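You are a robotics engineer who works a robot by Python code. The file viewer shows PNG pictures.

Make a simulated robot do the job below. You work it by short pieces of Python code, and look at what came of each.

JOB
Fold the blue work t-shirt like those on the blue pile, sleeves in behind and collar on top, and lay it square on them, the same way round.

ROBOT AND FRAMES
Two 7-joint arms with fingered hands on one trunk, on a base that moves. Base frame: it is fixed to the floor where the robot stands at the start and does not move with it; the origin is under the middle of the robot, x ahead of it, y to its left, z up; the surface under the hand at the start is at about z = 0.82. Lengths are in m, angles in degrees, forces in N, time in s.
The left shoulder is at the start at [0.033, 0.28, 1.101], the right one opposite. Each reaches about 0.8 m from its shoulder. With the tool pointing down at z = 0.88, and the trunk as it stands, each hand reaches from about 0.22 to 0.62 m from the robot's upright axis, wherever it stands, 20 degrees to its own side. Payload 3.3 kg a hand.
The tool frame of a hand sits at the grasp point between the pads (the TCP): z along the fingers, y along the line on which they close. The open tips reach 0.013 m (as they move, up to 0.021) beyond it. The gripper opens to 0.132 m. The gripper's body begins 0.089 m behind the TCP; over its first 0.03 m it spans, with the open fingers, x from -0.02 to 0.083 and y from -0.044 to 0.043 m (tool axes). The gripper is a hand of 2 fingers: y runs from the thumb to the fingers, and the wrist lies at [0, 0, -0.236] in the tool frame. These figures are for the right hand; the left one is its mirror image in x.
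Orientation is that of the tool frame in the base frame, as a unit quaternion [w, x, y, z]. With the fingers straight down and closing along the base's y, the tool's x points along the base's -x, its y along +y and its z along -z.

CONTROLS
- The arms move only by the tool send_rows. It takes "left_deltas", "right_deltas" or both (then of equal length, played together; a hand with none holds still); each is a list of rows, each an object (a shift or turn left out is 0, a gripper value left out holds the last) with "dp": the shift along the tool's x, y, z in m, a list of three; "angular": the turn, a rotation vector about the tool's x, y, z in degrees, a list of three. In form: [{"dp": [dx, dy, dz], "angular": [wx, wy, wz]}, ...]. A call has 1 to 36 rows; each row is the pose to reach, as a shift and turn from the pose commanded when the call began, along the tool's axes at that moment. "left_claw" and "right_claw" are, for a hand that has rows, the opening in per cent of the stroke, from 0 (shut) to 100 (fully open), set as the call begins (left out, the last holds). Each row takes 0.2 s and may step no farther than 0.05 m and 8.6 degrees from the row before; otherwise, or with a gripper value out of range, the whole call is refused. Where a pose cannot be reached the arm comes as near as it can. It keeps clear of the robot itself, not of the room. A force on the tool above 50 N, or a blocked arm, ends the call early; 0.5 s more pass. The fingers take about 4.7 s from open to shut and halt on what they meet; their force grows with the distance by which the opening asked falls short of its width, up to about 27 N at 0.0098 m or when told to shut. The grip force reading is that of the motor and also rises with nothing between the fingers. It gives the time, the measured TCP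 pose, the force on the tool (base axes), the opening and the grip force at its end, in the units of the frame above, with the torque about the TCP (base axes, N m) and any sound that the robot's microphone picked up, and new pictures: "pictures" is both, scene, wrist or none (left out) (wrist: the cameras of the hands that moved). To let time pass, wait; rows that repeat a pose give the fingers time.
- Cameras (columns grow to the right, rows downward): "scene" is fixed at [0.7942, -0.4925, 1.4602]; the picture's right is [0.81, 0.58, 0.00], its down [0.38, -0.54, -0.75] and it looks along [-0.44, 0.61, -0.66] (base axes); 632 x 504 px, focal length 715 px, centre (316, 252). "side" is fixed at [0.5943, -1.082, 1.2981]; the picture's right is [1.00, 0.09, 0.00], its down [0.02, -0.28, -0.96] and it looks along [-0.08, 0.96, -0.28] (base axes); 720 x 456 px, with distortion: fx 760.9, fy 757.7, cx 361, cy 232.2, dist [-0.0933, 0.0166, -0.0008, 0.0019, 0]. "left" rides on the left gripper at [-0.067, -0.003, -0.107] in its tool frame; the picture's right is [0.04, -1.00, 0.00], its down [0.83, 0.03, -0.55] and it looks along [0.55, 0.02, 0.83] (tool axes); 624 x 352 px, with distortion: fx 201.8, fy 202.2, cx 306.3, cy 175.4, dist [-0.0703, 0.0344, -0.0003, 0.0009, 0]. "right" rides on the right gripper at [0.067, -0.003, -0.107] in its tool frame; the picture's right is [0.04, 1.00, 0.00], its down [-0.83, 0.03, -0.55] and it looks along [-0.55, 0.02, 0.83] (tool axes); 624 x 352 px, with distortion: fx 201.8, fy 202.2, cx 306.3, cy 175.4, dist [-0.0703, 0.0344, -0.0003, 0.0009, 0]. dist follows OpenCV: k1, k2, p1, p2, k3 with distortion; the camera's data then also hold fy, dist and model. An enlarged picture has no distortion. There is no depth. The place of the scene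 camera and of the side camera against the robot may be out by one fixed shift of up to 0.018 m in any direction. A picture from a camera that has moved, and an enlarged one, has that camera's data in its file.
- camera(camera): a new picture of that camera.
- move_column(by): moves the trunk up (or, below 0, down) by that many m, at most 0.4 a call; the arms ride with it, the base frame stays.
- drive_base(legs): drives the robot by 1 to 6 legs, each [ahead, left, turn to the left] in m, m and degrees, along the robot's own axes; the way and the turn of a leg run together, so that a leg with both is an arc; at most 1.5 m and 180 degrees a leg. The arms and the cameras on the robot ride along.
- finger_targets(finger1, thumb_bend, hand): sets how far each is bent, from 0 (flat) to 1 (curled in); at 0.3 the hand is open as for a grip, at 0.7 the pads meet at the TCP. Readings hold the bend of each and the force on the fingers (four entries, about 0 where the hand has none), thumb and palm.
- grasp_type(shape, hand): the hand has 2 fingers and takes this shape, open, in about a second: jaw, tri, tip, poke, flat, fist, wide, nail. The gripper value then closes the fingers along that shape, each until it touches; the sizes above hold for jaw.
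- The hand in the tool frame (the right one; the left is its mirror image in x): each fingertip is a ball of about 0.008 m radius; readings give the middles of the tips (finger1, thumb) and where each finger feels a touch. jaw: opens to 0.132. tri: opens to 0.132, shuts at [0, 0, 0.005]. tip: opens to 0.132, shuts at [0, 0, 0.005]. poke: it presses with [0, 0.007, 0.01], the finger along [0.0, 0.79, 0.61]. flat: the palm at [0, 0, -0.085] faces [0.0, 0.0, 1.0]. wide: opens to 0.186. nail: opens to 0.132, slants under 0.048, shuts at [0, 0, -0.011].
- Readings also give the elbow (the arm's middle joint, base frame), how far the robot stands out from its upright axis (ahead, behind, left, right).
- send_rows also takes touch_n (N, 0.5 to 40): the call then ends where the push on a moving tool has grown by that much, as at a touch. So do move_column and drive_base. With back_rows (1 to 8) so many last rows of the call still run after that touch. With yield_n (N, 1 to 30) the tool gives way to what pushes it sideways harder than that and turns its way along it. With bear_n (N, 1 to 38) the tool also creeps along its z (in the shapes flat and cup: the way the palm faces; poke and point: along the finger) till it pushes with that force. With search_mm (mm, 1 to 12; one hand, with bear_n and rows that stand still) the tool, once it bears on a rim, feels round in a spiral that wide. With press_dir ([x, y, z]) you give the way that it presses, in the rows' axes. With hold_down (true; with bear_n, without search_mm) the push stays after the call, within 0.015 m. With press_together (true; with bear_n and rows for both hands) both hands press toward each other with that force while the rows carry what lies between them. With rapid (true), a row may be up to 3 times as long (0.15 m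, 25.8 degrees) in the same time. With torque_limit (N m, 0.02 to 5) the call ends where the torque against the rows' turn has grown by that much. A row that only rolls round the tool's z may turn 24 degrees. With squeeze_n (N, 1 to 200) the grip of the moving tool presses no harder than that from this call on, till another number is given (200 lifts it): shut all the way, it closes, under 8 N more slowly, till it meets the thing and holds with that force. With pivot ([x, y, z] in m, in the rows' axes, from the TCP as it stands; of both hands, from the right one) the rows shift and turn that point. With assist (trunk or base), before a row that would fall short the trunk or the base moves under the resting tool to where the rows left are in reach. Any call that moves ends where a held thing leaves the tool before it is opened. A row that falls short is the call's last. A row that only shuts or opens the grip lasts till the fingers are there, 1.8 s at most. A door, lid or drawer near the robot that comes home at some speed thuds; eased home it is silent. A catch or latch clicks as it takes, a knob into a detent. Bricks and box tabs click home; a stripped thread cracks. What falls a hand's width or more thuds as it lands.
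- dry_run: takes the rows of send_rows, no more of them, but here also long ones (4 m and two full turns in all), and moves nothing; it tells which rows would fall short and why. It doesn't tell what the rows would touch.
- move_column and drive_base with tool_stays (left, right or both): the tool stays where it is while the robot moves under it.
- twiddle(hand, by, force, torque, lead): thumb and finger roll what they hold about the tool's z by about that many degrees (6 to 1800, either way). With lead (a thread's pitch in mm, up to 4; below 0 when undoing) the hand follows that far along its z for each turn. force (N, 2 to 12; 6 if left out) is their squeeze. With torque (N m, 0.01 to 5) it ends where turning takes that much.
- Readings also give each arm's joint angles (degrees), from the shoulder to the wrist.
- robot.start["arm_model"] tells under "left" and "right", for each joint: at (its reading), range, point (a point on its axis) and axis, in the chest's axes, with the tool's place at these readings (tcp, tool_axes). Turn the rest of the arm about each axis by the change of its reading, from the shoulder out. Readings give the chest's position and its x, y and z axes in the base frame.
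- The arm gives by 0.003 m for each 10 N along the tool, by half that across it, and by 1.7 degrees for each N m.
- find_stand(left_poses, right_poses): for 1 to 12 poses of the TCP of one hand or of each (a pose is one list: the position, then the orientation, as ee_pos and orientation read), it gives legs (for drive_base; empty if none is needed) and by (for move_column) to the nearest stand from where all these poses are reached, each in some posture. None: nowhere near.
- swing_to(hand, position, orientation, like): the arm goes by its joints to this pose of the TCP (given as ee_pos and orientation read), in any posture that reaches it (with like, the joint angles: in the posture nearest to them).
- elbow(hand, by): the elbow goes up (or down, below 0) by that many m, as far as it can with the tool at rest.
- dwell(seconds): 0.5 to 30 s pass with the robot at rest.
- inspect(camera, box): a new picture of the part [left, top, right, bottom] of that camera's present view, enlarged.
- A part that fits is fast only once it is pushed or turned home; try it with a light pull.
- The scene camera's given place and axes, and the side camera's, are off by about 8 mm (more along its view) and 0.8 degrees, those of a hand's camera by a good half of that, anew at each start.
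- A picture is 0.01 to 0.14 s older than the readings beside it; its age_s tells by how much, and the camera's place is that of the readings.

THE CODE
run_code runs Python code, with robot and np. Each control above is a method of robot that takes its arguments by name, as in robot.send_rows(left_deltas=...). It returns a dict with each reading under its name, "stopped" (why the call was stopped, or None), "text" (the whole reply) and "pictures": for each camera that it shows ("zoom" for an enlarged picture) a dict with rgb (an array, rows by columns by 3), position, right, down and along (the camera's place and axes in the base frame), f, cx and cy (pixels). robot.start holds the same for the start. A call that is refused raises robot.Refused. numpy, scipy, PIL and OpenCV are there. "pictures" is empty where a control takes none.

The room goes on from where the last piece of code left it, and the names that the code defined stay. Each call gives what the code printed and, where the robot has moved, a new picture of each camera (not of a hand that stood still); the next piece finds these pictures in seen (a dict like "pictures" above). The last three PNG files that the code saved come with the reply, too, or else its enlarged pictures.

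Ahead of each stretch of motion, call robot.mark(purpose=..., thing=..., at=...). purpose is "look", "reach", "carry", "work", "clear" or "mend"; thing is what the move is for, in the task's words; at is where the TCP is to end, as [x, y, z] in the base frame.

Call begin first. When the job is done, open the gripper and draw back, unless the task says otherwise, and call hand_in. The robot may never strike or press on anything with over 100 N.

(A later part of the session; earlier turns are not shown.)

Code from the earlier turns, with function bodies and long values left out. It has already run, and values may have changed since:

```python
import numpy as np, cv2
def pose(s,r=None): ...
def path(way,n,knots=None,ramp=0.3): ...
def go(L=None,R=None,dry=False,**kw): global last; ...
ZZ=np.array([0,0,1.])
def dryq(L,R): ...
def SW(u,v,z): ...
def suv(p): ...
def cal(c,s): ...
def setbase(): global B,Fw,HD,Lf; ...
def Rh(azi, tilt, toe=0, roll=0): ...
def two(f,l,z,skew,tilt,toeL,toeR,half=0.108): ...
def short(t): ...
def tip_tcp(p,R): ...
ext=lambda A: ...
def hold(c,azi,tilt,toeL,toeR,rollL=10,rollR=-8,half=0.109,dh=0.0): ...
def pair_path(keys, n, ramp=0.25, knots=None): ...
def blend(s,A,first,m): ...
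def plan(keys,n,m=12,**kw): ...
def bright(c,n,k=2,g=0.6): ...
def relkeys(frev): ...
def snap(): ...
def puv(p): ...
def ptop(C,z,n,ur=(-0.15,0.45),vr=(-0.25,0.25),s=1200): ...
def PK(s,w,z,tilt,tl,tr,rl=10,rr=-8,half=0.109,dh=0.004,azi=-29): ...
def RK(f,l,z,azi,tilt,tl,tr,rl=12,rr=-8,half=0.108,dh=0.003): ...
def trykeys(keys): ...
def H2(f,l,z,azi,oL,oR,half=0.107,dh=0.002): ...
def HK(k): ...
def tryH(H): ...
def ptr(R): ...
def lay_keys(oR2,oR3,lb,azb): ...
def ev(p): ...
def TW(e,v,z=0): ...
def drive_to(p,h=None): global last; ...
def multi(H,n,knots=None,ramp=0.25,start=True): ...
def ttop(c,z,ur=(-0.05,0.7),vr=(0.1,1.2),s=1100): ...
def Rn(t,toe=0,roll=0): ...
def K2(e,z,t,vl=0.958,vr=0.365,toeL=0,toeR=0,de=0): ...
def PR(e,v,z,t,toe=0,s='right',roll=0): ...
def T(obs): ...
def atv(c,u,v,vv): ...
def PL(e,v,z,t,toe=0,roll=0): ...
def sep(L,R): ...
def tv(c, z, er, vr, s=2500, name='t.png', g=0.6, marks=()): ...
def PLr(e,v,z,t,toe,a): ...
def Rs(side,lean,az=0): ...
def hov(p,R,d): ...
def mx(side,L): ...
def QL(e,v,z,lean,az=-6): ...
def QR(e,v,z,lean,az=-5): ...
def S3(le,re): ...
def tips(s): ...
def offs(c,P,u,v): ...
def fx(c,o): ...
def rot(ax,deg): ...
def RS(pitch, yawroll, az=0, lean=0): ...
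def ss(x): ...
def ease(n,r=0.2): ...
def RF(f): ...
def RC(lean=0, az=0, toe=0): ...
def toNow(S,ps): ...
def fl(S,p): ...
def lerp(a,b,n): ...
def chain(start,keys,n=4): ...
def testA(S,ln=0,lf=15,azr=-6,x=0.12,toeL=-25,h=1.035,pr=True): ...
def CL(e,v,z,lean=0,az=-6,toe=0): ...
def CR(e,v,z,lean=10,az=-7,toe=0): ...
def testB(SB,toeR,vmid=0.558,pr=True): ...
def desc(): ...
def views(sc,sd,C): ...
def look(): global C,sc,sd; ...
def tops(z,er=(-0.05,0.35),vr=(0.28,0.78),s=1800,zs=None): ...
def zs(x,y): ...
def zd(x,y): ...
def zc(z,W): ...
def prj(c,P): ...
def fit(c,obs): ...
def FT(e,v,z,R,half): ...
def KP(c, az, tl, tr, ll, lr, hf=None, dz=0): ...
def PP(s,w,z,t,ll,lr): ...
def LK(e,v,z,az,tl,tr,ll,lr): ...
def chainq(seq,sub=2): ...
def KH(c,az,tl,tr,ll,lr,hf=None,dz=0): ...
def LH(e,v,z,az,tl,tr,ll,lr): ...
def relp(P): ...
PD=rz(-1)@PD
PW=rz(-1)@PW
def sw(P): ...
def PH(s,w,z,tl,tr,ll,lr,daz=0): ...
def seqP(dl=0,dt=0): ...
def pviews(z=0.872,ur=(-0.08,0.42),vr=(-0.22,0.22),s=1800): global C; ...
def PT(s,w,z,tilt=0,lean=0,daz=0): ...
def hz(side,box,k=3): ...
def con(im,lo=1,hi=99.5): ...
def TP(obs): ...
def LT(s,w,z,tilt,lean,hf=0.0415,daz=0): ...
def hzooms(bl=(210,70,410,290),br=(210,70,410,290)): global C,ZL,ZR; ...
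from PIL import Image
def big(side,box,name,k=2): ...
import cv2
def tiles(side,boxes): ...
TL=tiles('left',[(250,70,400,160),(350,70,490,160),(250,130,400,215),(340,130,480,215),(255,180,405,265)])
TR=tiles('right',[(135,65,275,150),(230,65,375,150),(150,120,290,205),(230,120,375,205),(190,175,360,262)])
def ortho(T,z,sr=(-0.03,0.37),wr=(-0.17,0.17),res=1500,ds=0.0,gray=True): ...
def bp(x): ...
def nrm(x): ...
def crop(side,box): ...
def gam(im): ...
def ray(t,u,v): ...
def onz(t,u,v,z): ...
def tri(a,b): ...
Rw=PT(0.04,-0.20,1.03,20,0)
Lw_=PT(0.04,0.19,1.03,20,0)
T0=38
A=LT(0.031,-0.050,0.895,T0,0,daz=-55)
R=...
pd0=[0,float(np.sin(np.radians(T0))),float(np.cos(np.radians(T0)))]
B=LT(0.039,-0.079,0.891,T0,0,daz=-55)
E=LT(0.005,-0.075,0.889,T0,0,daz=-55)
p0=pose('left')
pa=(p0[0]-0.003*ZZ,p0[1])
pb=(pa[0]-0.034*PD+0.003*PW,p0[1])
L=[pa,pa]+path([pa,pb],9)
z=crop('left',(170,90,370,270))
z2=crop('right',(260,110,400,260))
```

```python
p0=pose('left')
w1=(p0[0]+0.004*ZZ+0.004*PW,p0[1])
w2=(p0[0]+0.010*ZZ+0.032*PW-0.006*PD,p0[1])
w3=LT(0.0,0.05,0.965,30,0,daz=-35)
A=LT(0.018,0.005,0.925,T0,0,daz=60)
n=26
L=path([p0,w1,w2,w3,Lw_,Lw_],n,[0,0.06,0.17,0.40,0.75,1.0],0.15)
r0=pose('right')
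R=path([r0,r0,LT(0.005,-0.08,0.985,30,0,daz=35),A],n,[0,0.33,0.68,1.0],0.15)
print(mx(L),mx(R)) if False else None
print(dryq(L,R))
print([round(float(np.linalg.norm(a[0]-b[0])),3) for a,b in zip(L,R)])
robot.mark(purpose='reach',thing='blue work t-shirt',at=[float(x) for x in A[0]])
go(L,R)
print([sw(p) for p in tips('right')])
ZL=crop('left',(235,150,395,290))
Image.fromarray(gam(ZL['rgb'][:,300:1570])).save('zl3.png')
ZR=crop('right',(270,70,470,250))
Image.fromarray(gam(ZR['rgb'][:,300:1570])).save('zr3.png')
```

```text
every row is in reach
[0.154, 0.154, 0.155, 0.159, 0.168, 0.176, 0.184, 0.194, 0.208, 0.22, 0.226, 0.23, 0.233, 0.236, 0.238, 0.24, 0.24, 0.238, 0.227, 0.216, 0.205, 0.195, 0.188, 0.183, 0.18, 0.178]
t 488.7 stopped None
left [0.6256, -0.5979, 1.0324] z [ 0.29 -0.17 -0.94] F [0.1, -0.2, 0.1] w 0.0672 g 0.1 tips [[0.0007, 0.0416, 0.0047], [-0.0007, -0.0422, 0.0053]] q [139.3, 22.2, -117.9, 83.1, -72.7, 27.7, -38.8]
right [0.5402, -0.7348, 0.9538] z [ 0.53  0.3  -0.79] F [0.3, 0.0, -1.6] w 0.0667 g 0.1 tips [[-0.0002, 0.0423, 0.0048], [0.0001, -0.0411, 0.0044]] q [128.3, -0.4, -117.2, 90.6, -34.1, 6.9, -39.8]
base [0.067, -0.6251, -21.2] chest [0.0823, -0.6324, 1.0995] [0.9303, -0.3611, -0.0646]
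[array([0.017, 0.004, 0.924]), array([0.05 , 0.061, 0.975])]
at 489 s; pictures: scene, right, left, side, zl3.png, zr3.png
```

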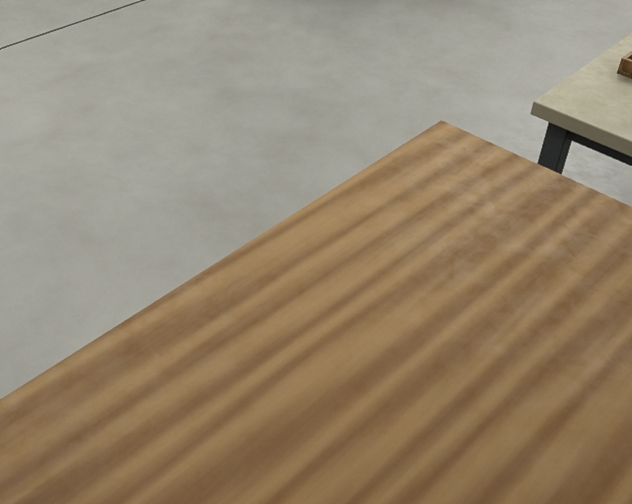

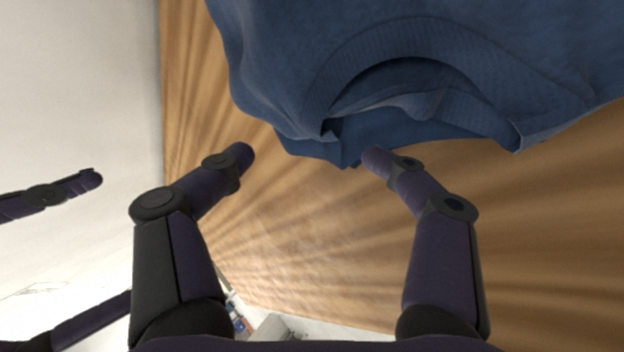

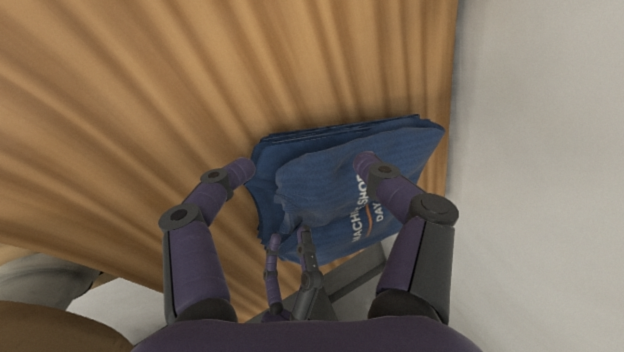

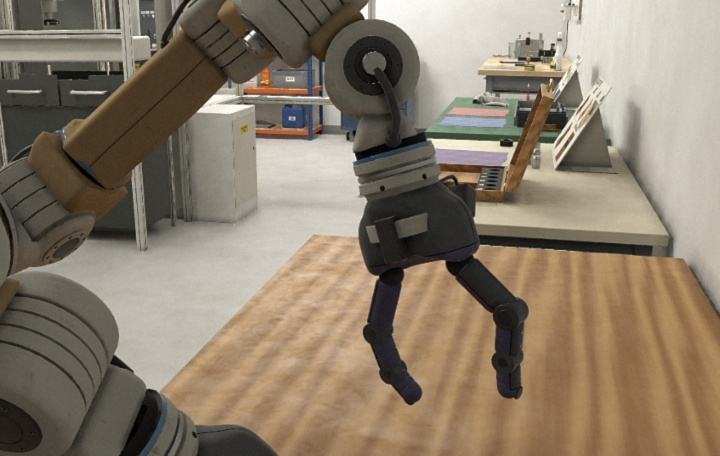

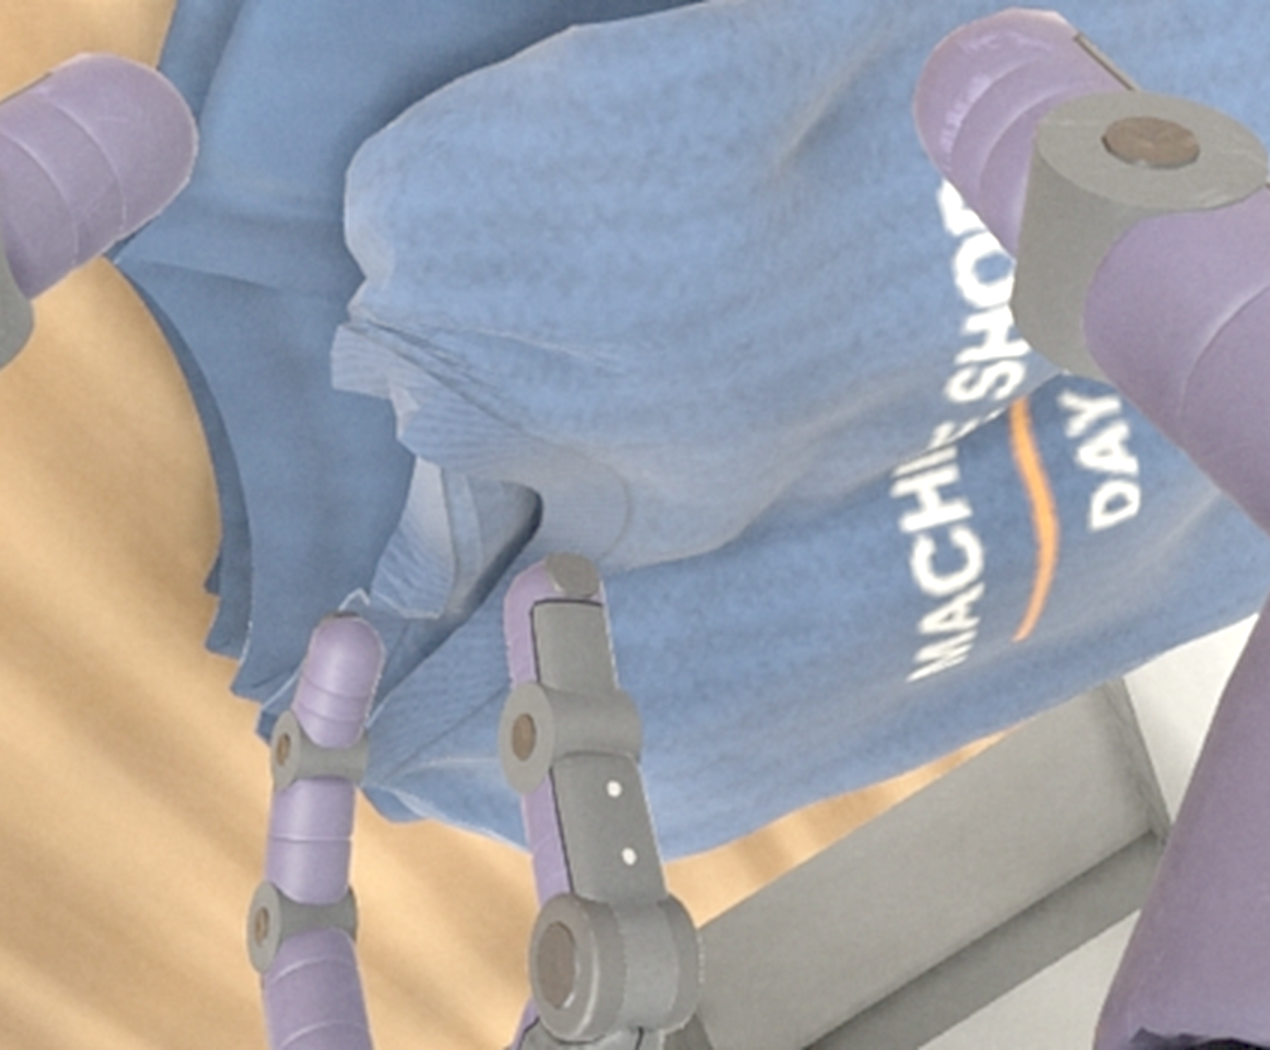

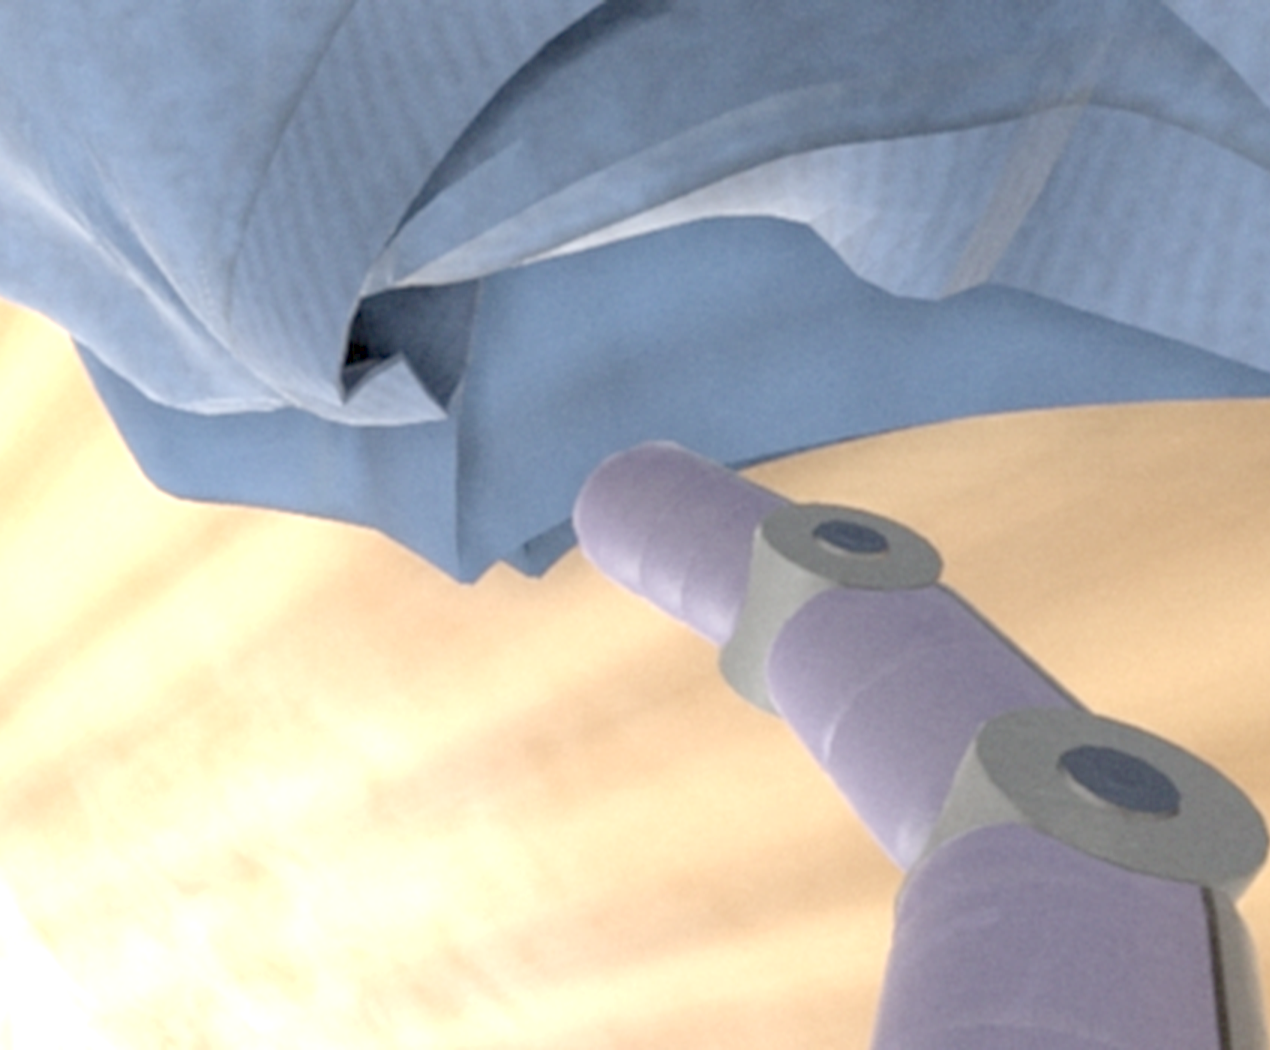

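```python
OFF=300
def onz(t,u,v,z):
    o,d=ray(t,u+OFF,v); return sw(o+d*(z-o[2])/d[2])
def tri(a,b):
    A=np.zeros((3,3)); B=np.zeros(3); R=[ray(ZL,a[0]+OFF,a[1]),ray(ZR,b[0]+OFF,b[1])]
    for o,d in R:
        M=np.eye(3)-np.outer(d,d); A+=M; B+=M@o
    P=np.linalg.solve(A,B)
    return sw(P), round(float(np.linalg.norm(np.cross(P-R[0][0],R[0][1]))),4)
print('top',tri((398,437),(344,403)),'dent',tri((388,398),(402,353)),'bot',tri((333,388),(447,416)))
print('own tip',tri((347,650),(648,510)),sw(tips('right')[0]))
print('stub',[onz(ZR,*p,0.881) for p in [(482,285),(465,380),(400,300)]])
print('back fold',[onz(ZR,*p,z) for p in [(400,288),(480,278),(365,298)] for z in (0.89,0.9)])
print('band edge',tri((373,597),(812,222)),tri((360,590),(940,297)))
print('cam',sw(np.array(ZR['position'])))
```

```text
top (array([0.038, 0.05 , 0.911]), 0.0019) dent (array([0.04 , 0.049, 0.896]), 0.001) bot (array([0.029, 0.049, 0.889]), 0.0017)
own tip (array([0.018, 0.005, 0.923]), 0.0022) [0.017 0.004 0.924]
stub [array([0.044, 0.041, 0.881]), array([0.031, 0.049, 0.881]), array([0.046, 0.056, 0.881])]
back fold [array([0.048, 0.049, 0.89 ]), array([0.048, 0.043, 0.9  ]), array([0.045, 0.036, 0.89 ]), array([0.046, 0.03 , 0.9  ]), array([0.048, 0.056, 0.89 ]), array([0.049, 0.049, 0.9  ])]
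band edge (array([ 0.035, -0.01 ,  0.895]), 0.004) (array([ 0.027, -0.018,  0.886]), 0.002)
cam [ 0.05  -0.053  1.04 ]
at 489 s; pictures: none, as the robot has not moved
```

```python
dz=68
B=LT(0.046,0.060,0.891,T0,0,daz=dz)
R=path([pose('right'),LT(0.034,0.020,0.900,T0,0,daz=66),LT(0.043,0.036,0.893,T0,0,daz=dz),LT(0.046,0.050,0.891,T0,0,daz=dz),B],10)
print(dryq(None,R))
robot.mark(purpose='reach',thing='blue work t-shirt',at=[float(x) for x in B[0]])
go(None,R)
print([sw(p) for p in tips('right')])
ZL=crop('left',(235,130,395,270))
Image.fromarray(gam(ZL['rgb'][:,300:1570])).save('zl3.png')
ZR=crop('right',(270,70,470,250))
Image.fromarray(gam(ZR['rgb'][:,300:1570])).save('zr3.png')
```

```text
every row is in reach
t 491.0 stopped None
left [0.6252, -0.5979, 1.0319] z [ 0.29 -0.17 -0.94] F [0.2, -0.2, 0.1] w 0.0672 g 0.0 tips [[0.0007, 0.0416, 0.0047], [-0.0007, -0.0422, 0.0053]] q [139.3, 22.3, -117.8, 83.3, -72.7, 27.6, -38.6]
right [0.5911, -0.6975, 0.9204] z [ 0.49  0.38 -0.79] F [0.1, -0.3, -1.5] w 0.0665 g 0.1 tips [[-0.0002, 0.0423, 0.0048], [0.0001, -0.0411, 0.0044]] q [118.6, -10.5, -121.0, 68.4, -28.1, 16.1, -52.2]
base [0.067, -0.6251, -21.2] chest [0.0826, -0.6321, 1.0995] [0.9303, -0.3611, -0.0648]
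[array([0.046, 0.06 , 0.89 ]), array([0.071, 0.12 , 0.942])]
at 491 s; pictures: scene, right, side, zl3.png, zr3.png
```

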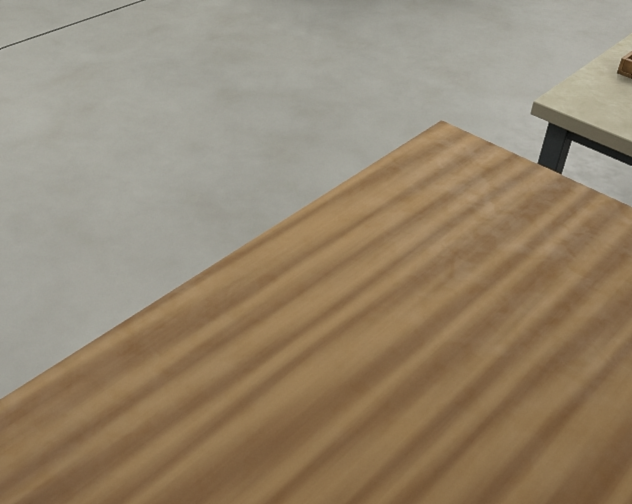

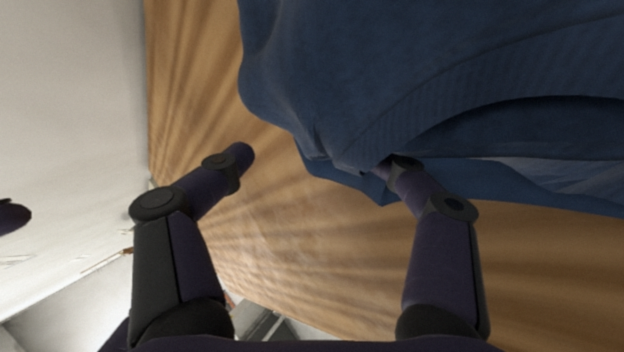

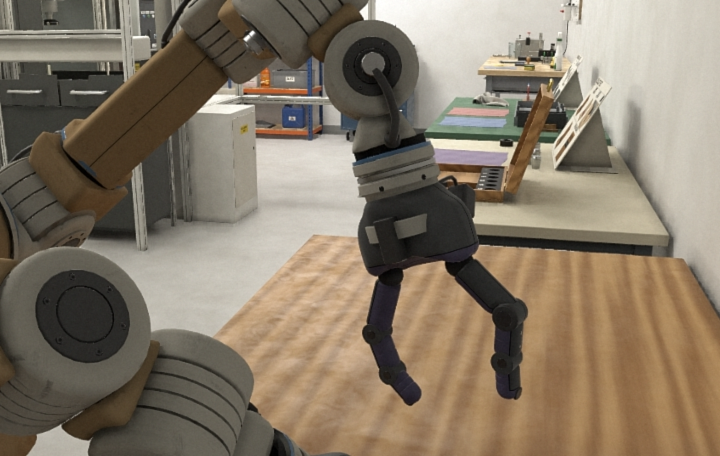

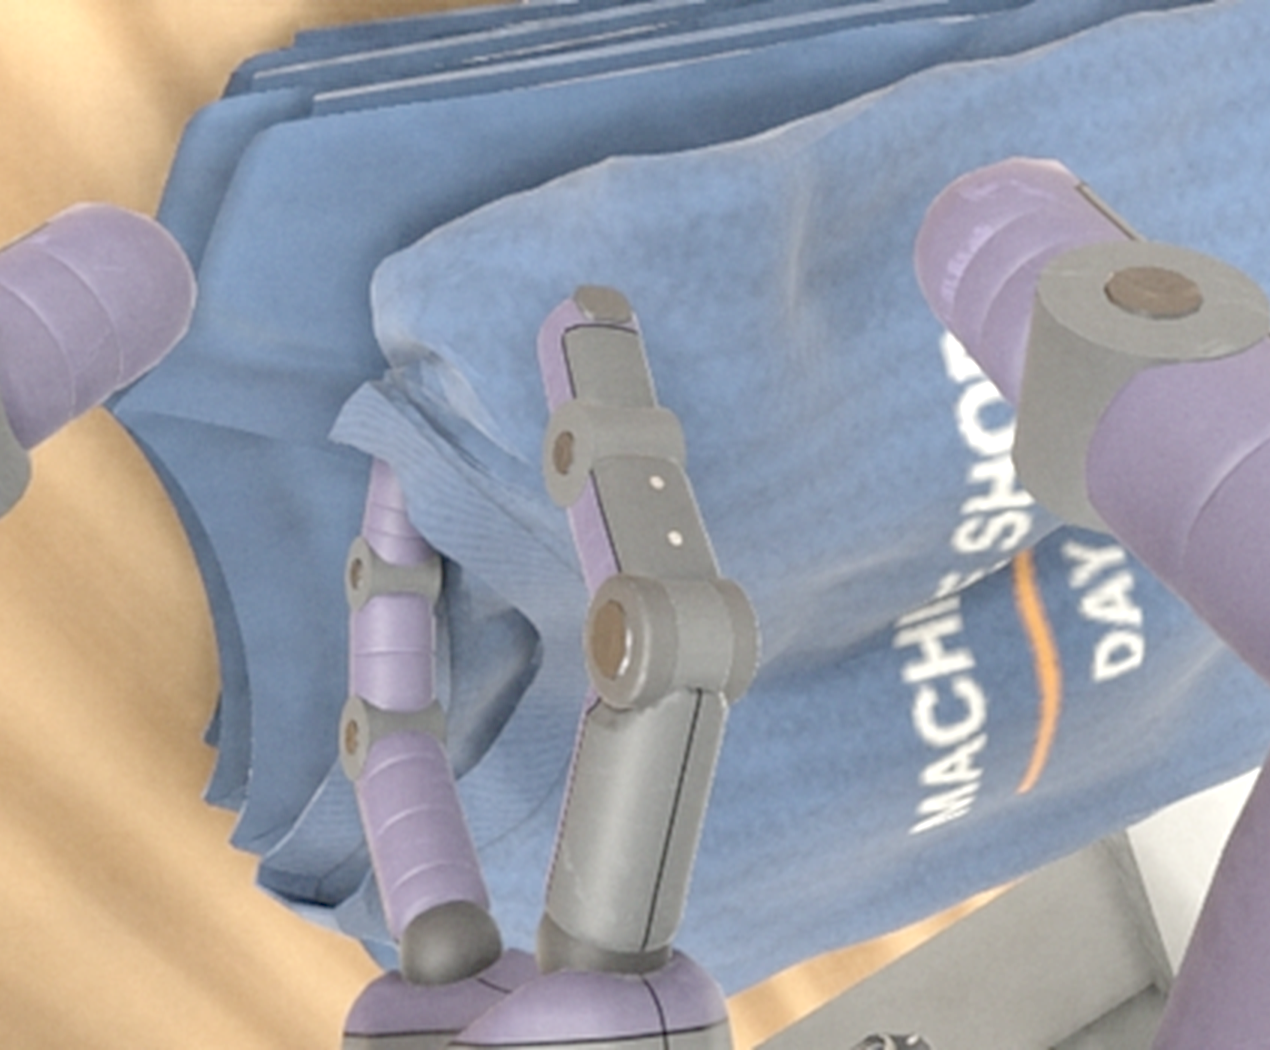

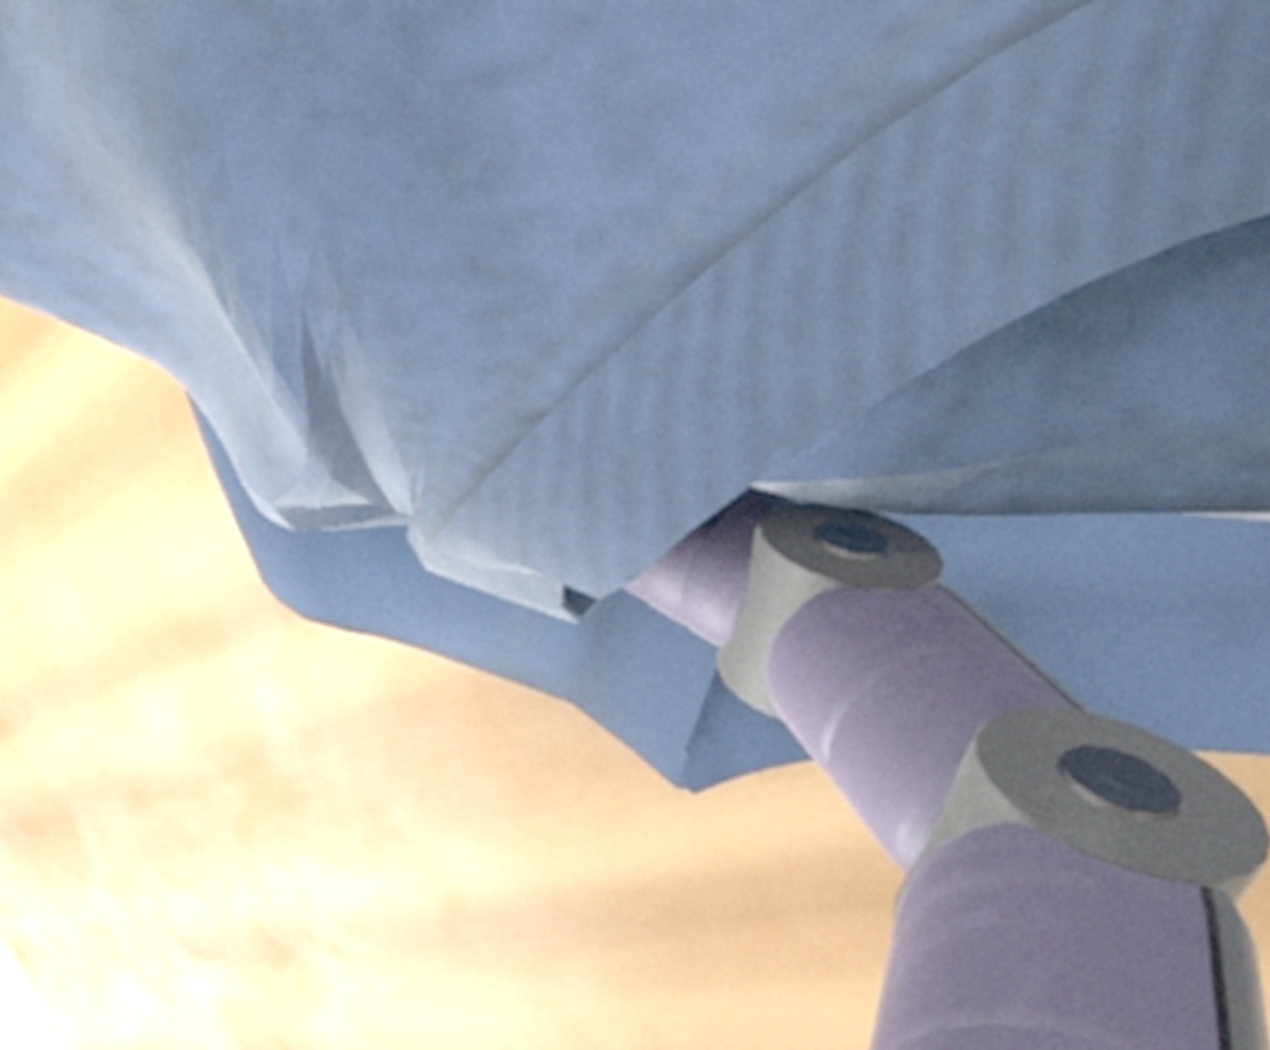

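```python
p0=pose('right')
pa=(p0[0]-0.002*ZZ,p0[1]); pb=(pa[0]-0.040*PD+0.010*PW,p0[1])
R=[pa,pa]+path([pa,pb],10)
robot.mark(purpose='work',thing='blue work t-shirt',at=[float(x) for x in pb[0]])
go(None,R,bear_n=3,press_dir=pd0)
print([sw(p) for p in tips('right')])
ZL=crop('left',(225,120,400,280))
Image.fromarray(gam(ZL['rgb'][:,300:1570])).save('zl3.png')
ZR=crop('right',(220,30,600,250))
Image.fromarray(gam(ZR['rgb'])).resize((1248,700)).save('zr3.png')
```

```text
t 494.2 stopped None
left [0.6252, -0.5979, 1.0319] z [ 0.29 -0.17 -0.94] F [0.3, -0.1, 0.0] w 0.0672 g 0.1 tips [[0.0007, 0.0416, 0.0047], [-0.0007, -0.0422, 0.0053]] q [139.3, 22.3, -117.8, 83.3, -72.7, 27.6, -38.6]
right [0.5627, -0.6707, 0.9174] z [ 0.49  0.38 -0.79] F [3.3, -1.5, 4.7] w 0.0655 g 0.0 tips [[-0.0005, 0.0409, 0.0049], [-0.0003, -0.0419, 0.0053]] q [120.4, -11.1, -117.9, 76.5, -30.4, 9.6, -47.8]
base [0.067, -0.6251, -21.2] chest [0.0824, -0.6322, 1.0995] [0.9303, -0.3611, -0.0647]
[array([0.009, 0.07 , 0.888]), array([0.033, 0.131, 0.939])]
at 494 s; pictures: scene, right, side, zl3.png, zr3.png
```

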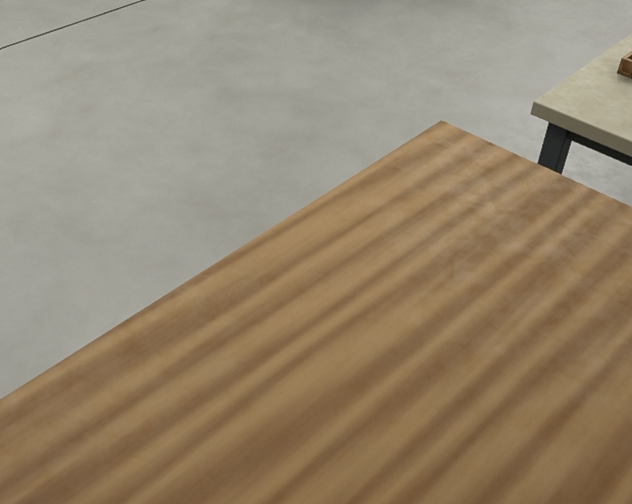

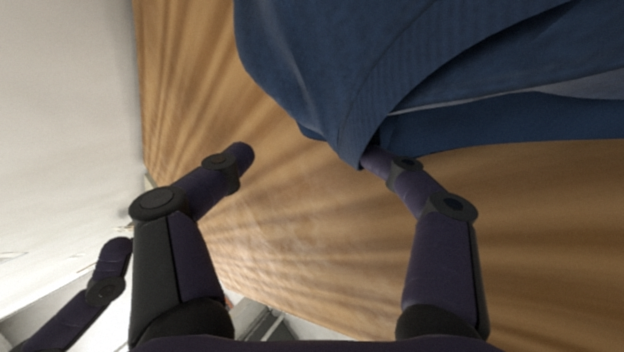

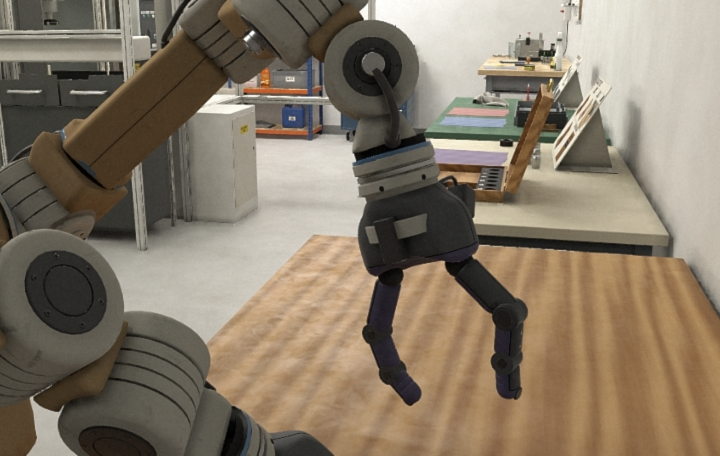

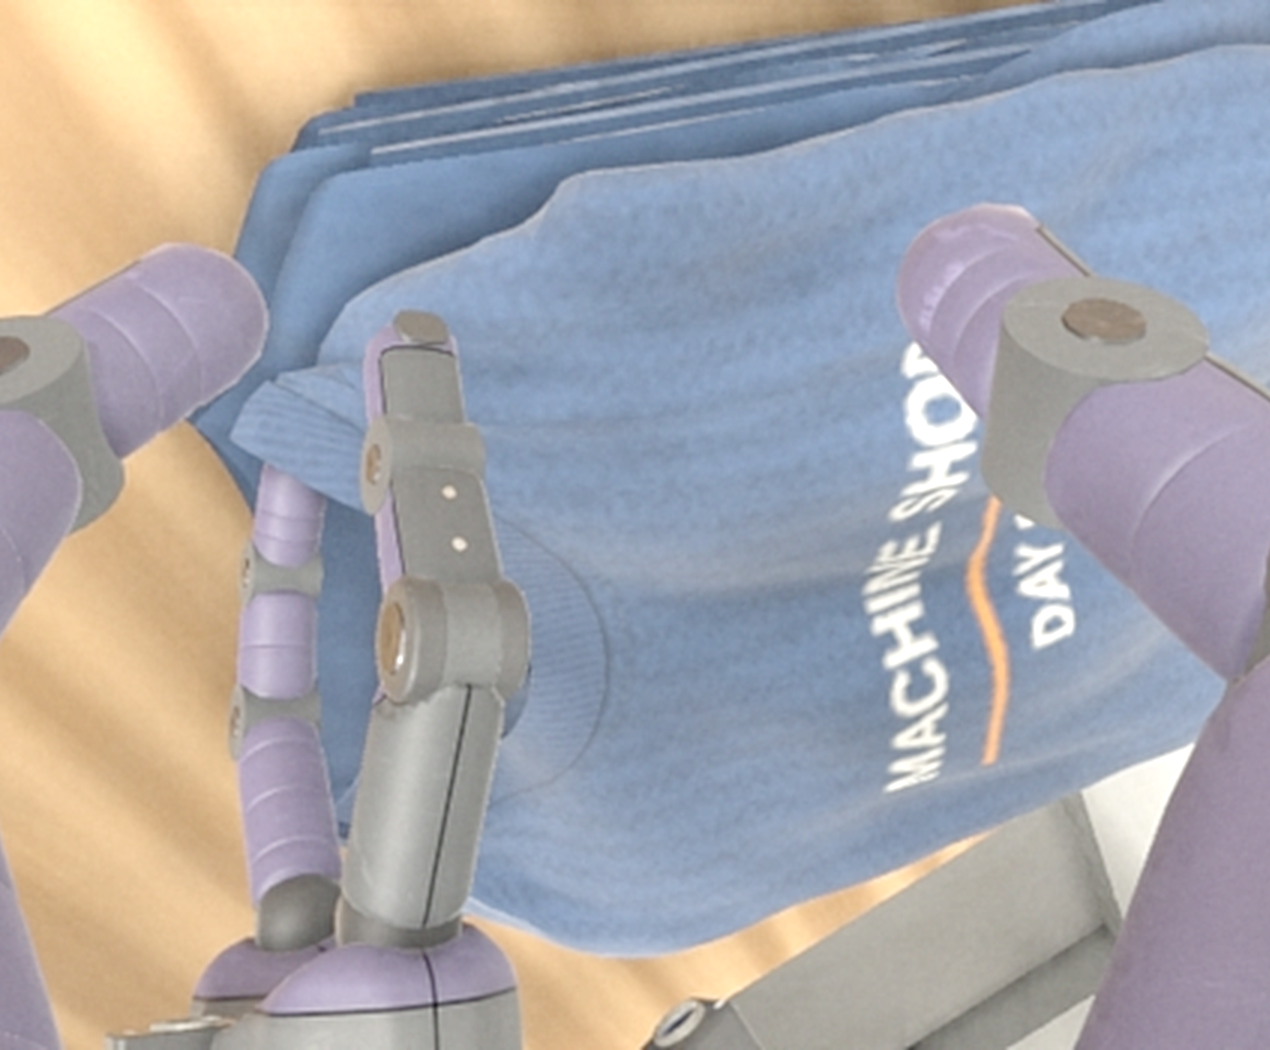

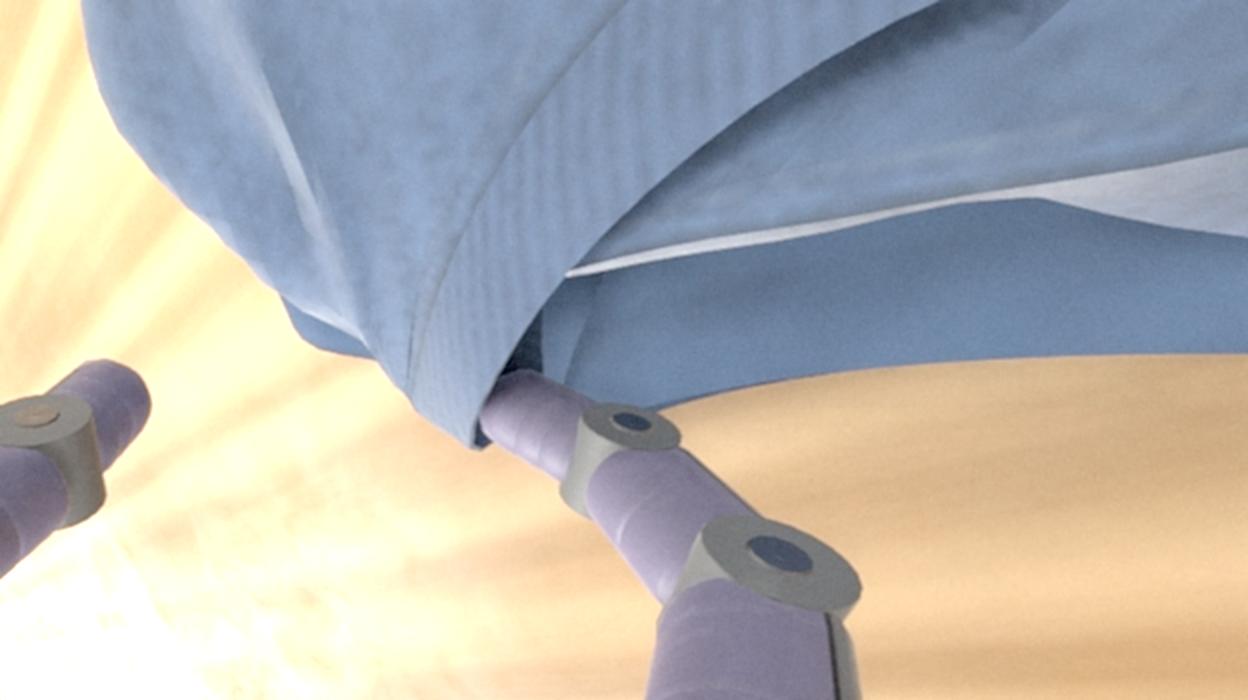

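```python
p0=pose('right')
w1=(p0[0]+0.005*ZZ-0.002*PW,p0[1])
w2=(p0[0]+0.012*ZZ-0.024*PW-0.004*PD,p0[1])
w3=LT(0.0,-0.04,0.97,30,0,daz=38)
E=PT(0.05,-0.14,1.03,16,0)
R=path([p0,w1,w2,w3,E],17,[0,0.08,0.2,0.55,1.0],0.2)
print(dryq(None,R))
robot.mark(purpose='clear',thing='blue work t-shirt',at=[float(x) for x in E[0]])
go(None,R)
def both_ortho(z=0.9,name='ortho.png'):
    global TL,TR
    TL=[crop('left',b) for b in [(215,70,400,200),(330,70,490,200),(215,160,420,290)]]
    TR=[crop('right',b) for b in [(135,60,300,190),(230,60,400,190),(170,150,390,275)]]
    for t in TL+TR: t['rgb']=cv2.GaussianBlur(t['rgb'],(0,0),1.5)
    oL,_=ortho(TL,z,sr=(-0.05,0.39),wr=(-0.19,0.19),res=1700,gray=False); oR,_=ortho(TR,z,sr=(-0.05,0.39),wr=(-0.19,0.19),res=1700,gray=False)
    Image.fromarray(gam(np.hstack([oL,oR]))).save(name)
both_ortho()
ZL=crop('left',(225,100,400,280))
Image.fromarray(gam(ZL['rgb'][:,300:1570])).save('zl3.png')
ZR=crop('right',(240,80,400,260))
Image.fromarray(gam(ZR['rgb'][:,300:1570])).save('zr3.png')
```

```text
every row is in reach
t 498.2 stopped None
left [0.6252, -0.5985, 1.0323] z [ 0.29 -0.17 -0.94] F [0.0, -0.1, 0.1] w 0.0672 g 0.1 tips [[0.0007, 0.0416, 0.0047], [-0.0007, -0.0422, 0.0053]] q [139.3, 22.1, -117.9, 83.0, -72.7, 27.8, -38.8]
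right [0.4679, -0.889, 1.0307] z [ 0.24 -0.13 -0.96] F [0.5, 0.6, -0.3] w 0.0665 g 0.0 tips [[-0.0005, 0.0409, 0.0049], [0.0006, -0.0416, 0.0045]] q [143.3, -2.7, -120.2, 76.8, -69.7, 39.7, -4.8]
base [0.067, -0.6251, -21.2] chest [0.0821, -0.6325, 1.0992] [0.9303, -0.3611, -0.0646]
at 498 s; pictures: scene, right, side, ortho.png, zl3.png, zr3.png
```

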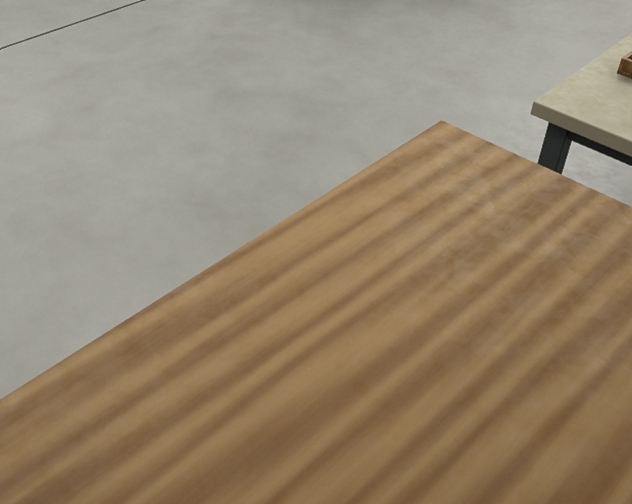

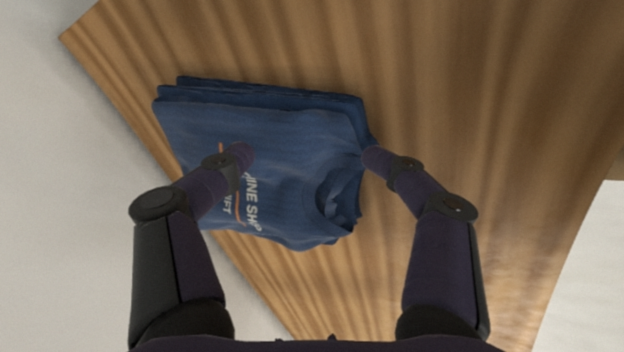

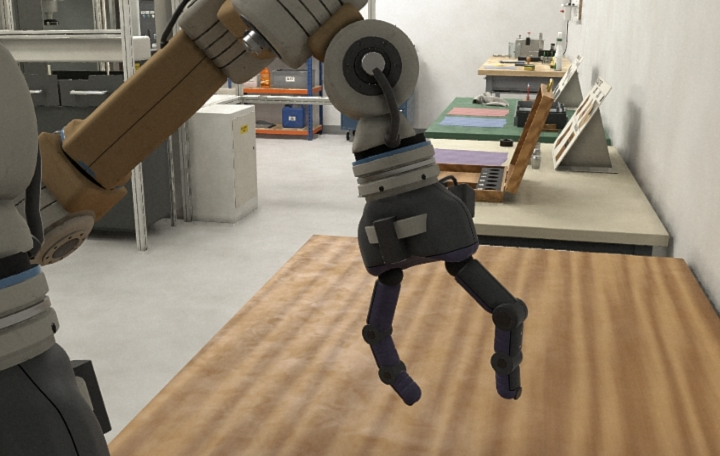

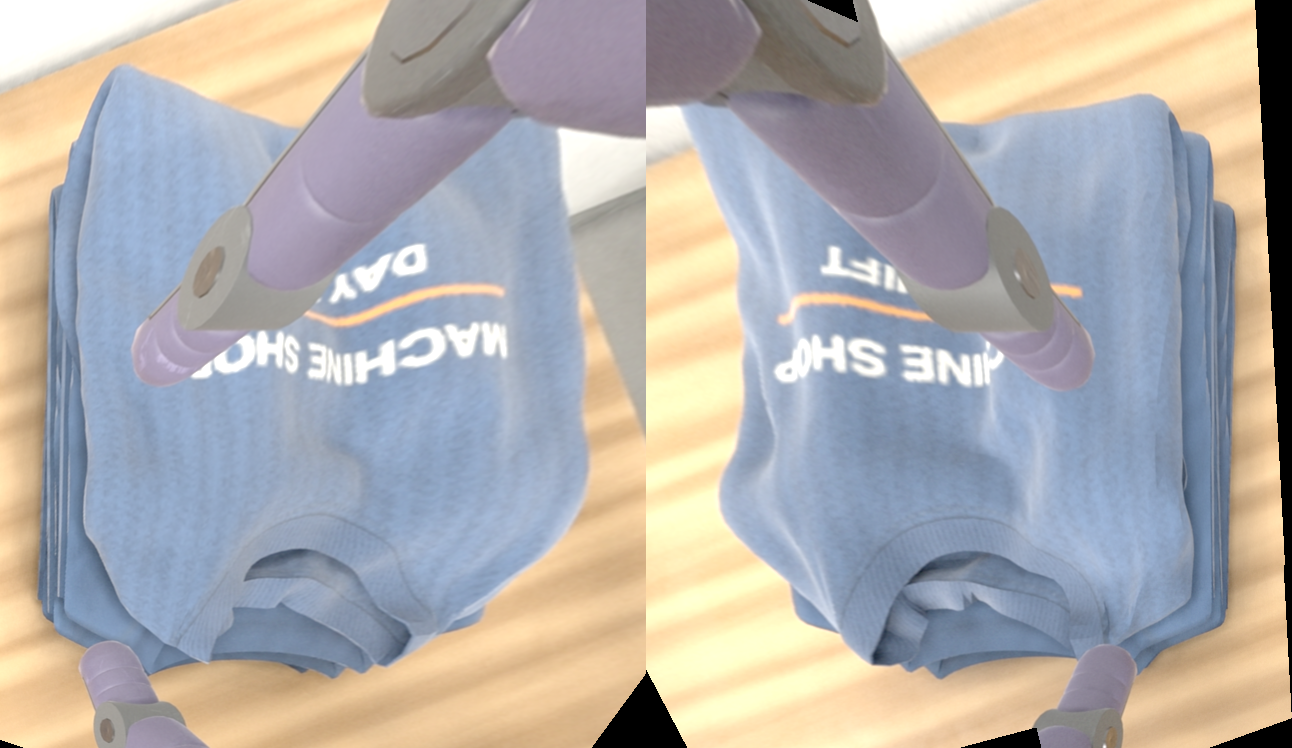

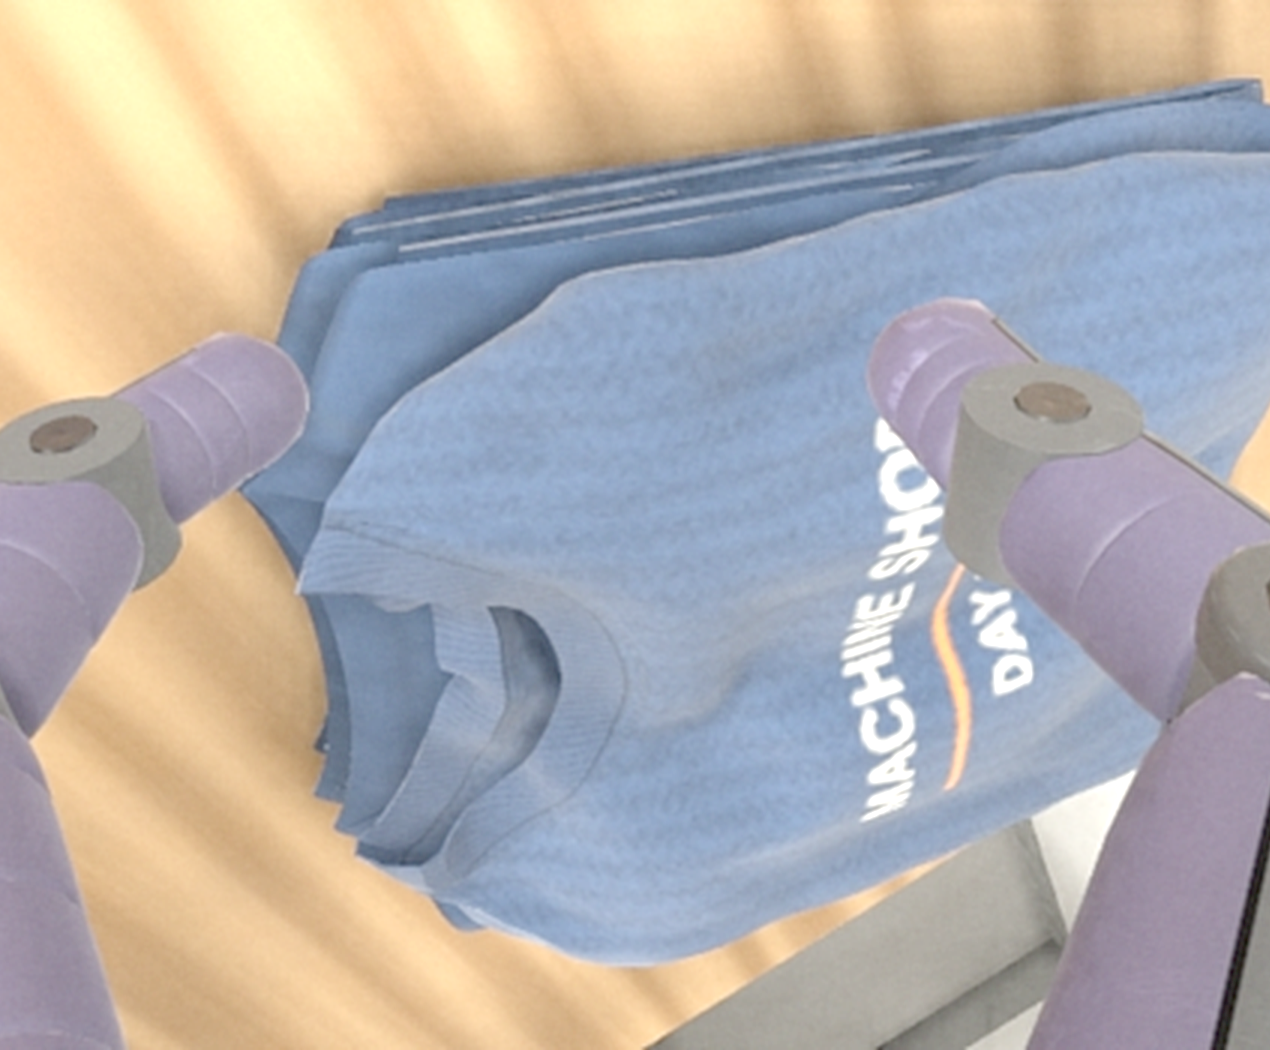

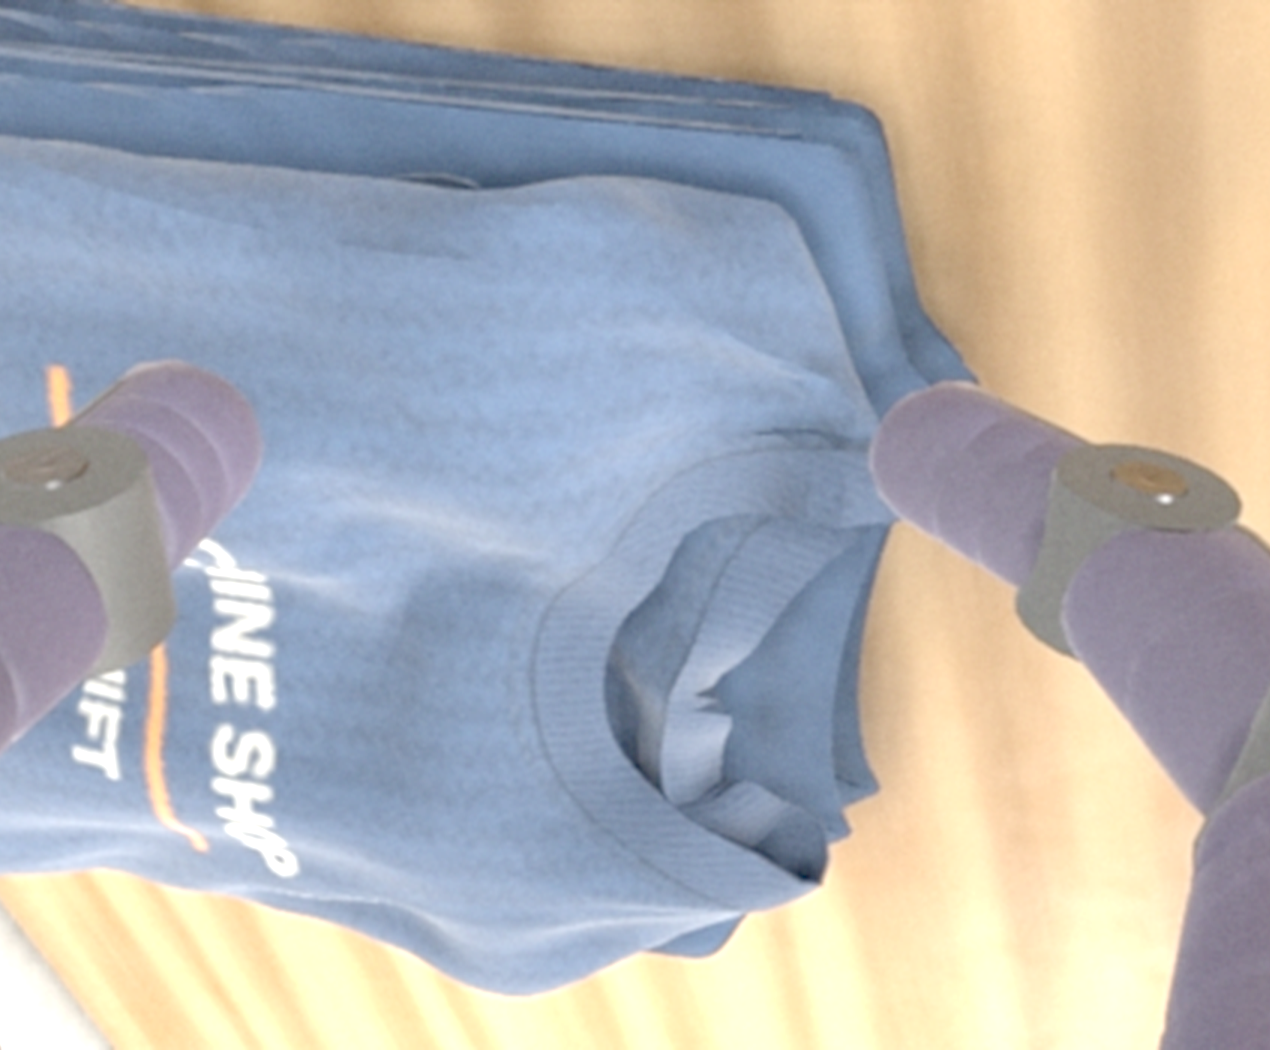

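```python
EL=PT(-0.04,0.22,1.07,26,0); ER=PT(-0.04,-0.21,1.07,26,0)
L,R=multi([(EL,ER)],9)
print(dryq(L,R))
robot.mark(purpose='clear',thing='blue work t-shirt',at=[float(x) for x in ER[0]])
go(L,R,left_claw=100,right_claw=100)
C=snap()
im=np.vstack([C['left']['rgb'],C['right']['rgb']])
Image.fromarray(im).resize((im.shape[1]*2,im.shape[0]*2),Image.LANCZOS).save('both.png')
```

```text
every row is in reach
t 500.4 stopped None
left [0.5704, -0.533, 1.0746] z [ 0.38 -0.22 -0.9 ] F [0.2, -0.2, 0.2] w 0.1311 g 0.1 tips [[0.0, 0.0742, 0.0052], [0.0, -0.0739, 0.0038]] q [155.1, 37.9, -117.2, 109.3, -73.3, 26.1, -28.7]
right [0.3551, -0.9056, 1.0747] z [ 0.38 -0.22 -0.9 ] F [1.5, 0.5, -0.1] w 0.1318 g 0.0 tips [[-0.0009, 0.0742, 0.0049], [0.0007, -0.0737, 0.0053]] q [157.1, 16.7, -104.0, 116.3, -75.1, 31.5, 16.3]
base [0.067, -0.6251, -21.2] chest [0.0809, -0.632, 1.0998] [0.9304, -0.3611, -0.0632]
at 500 s; pictures: scene, right, left, side, both.png
```

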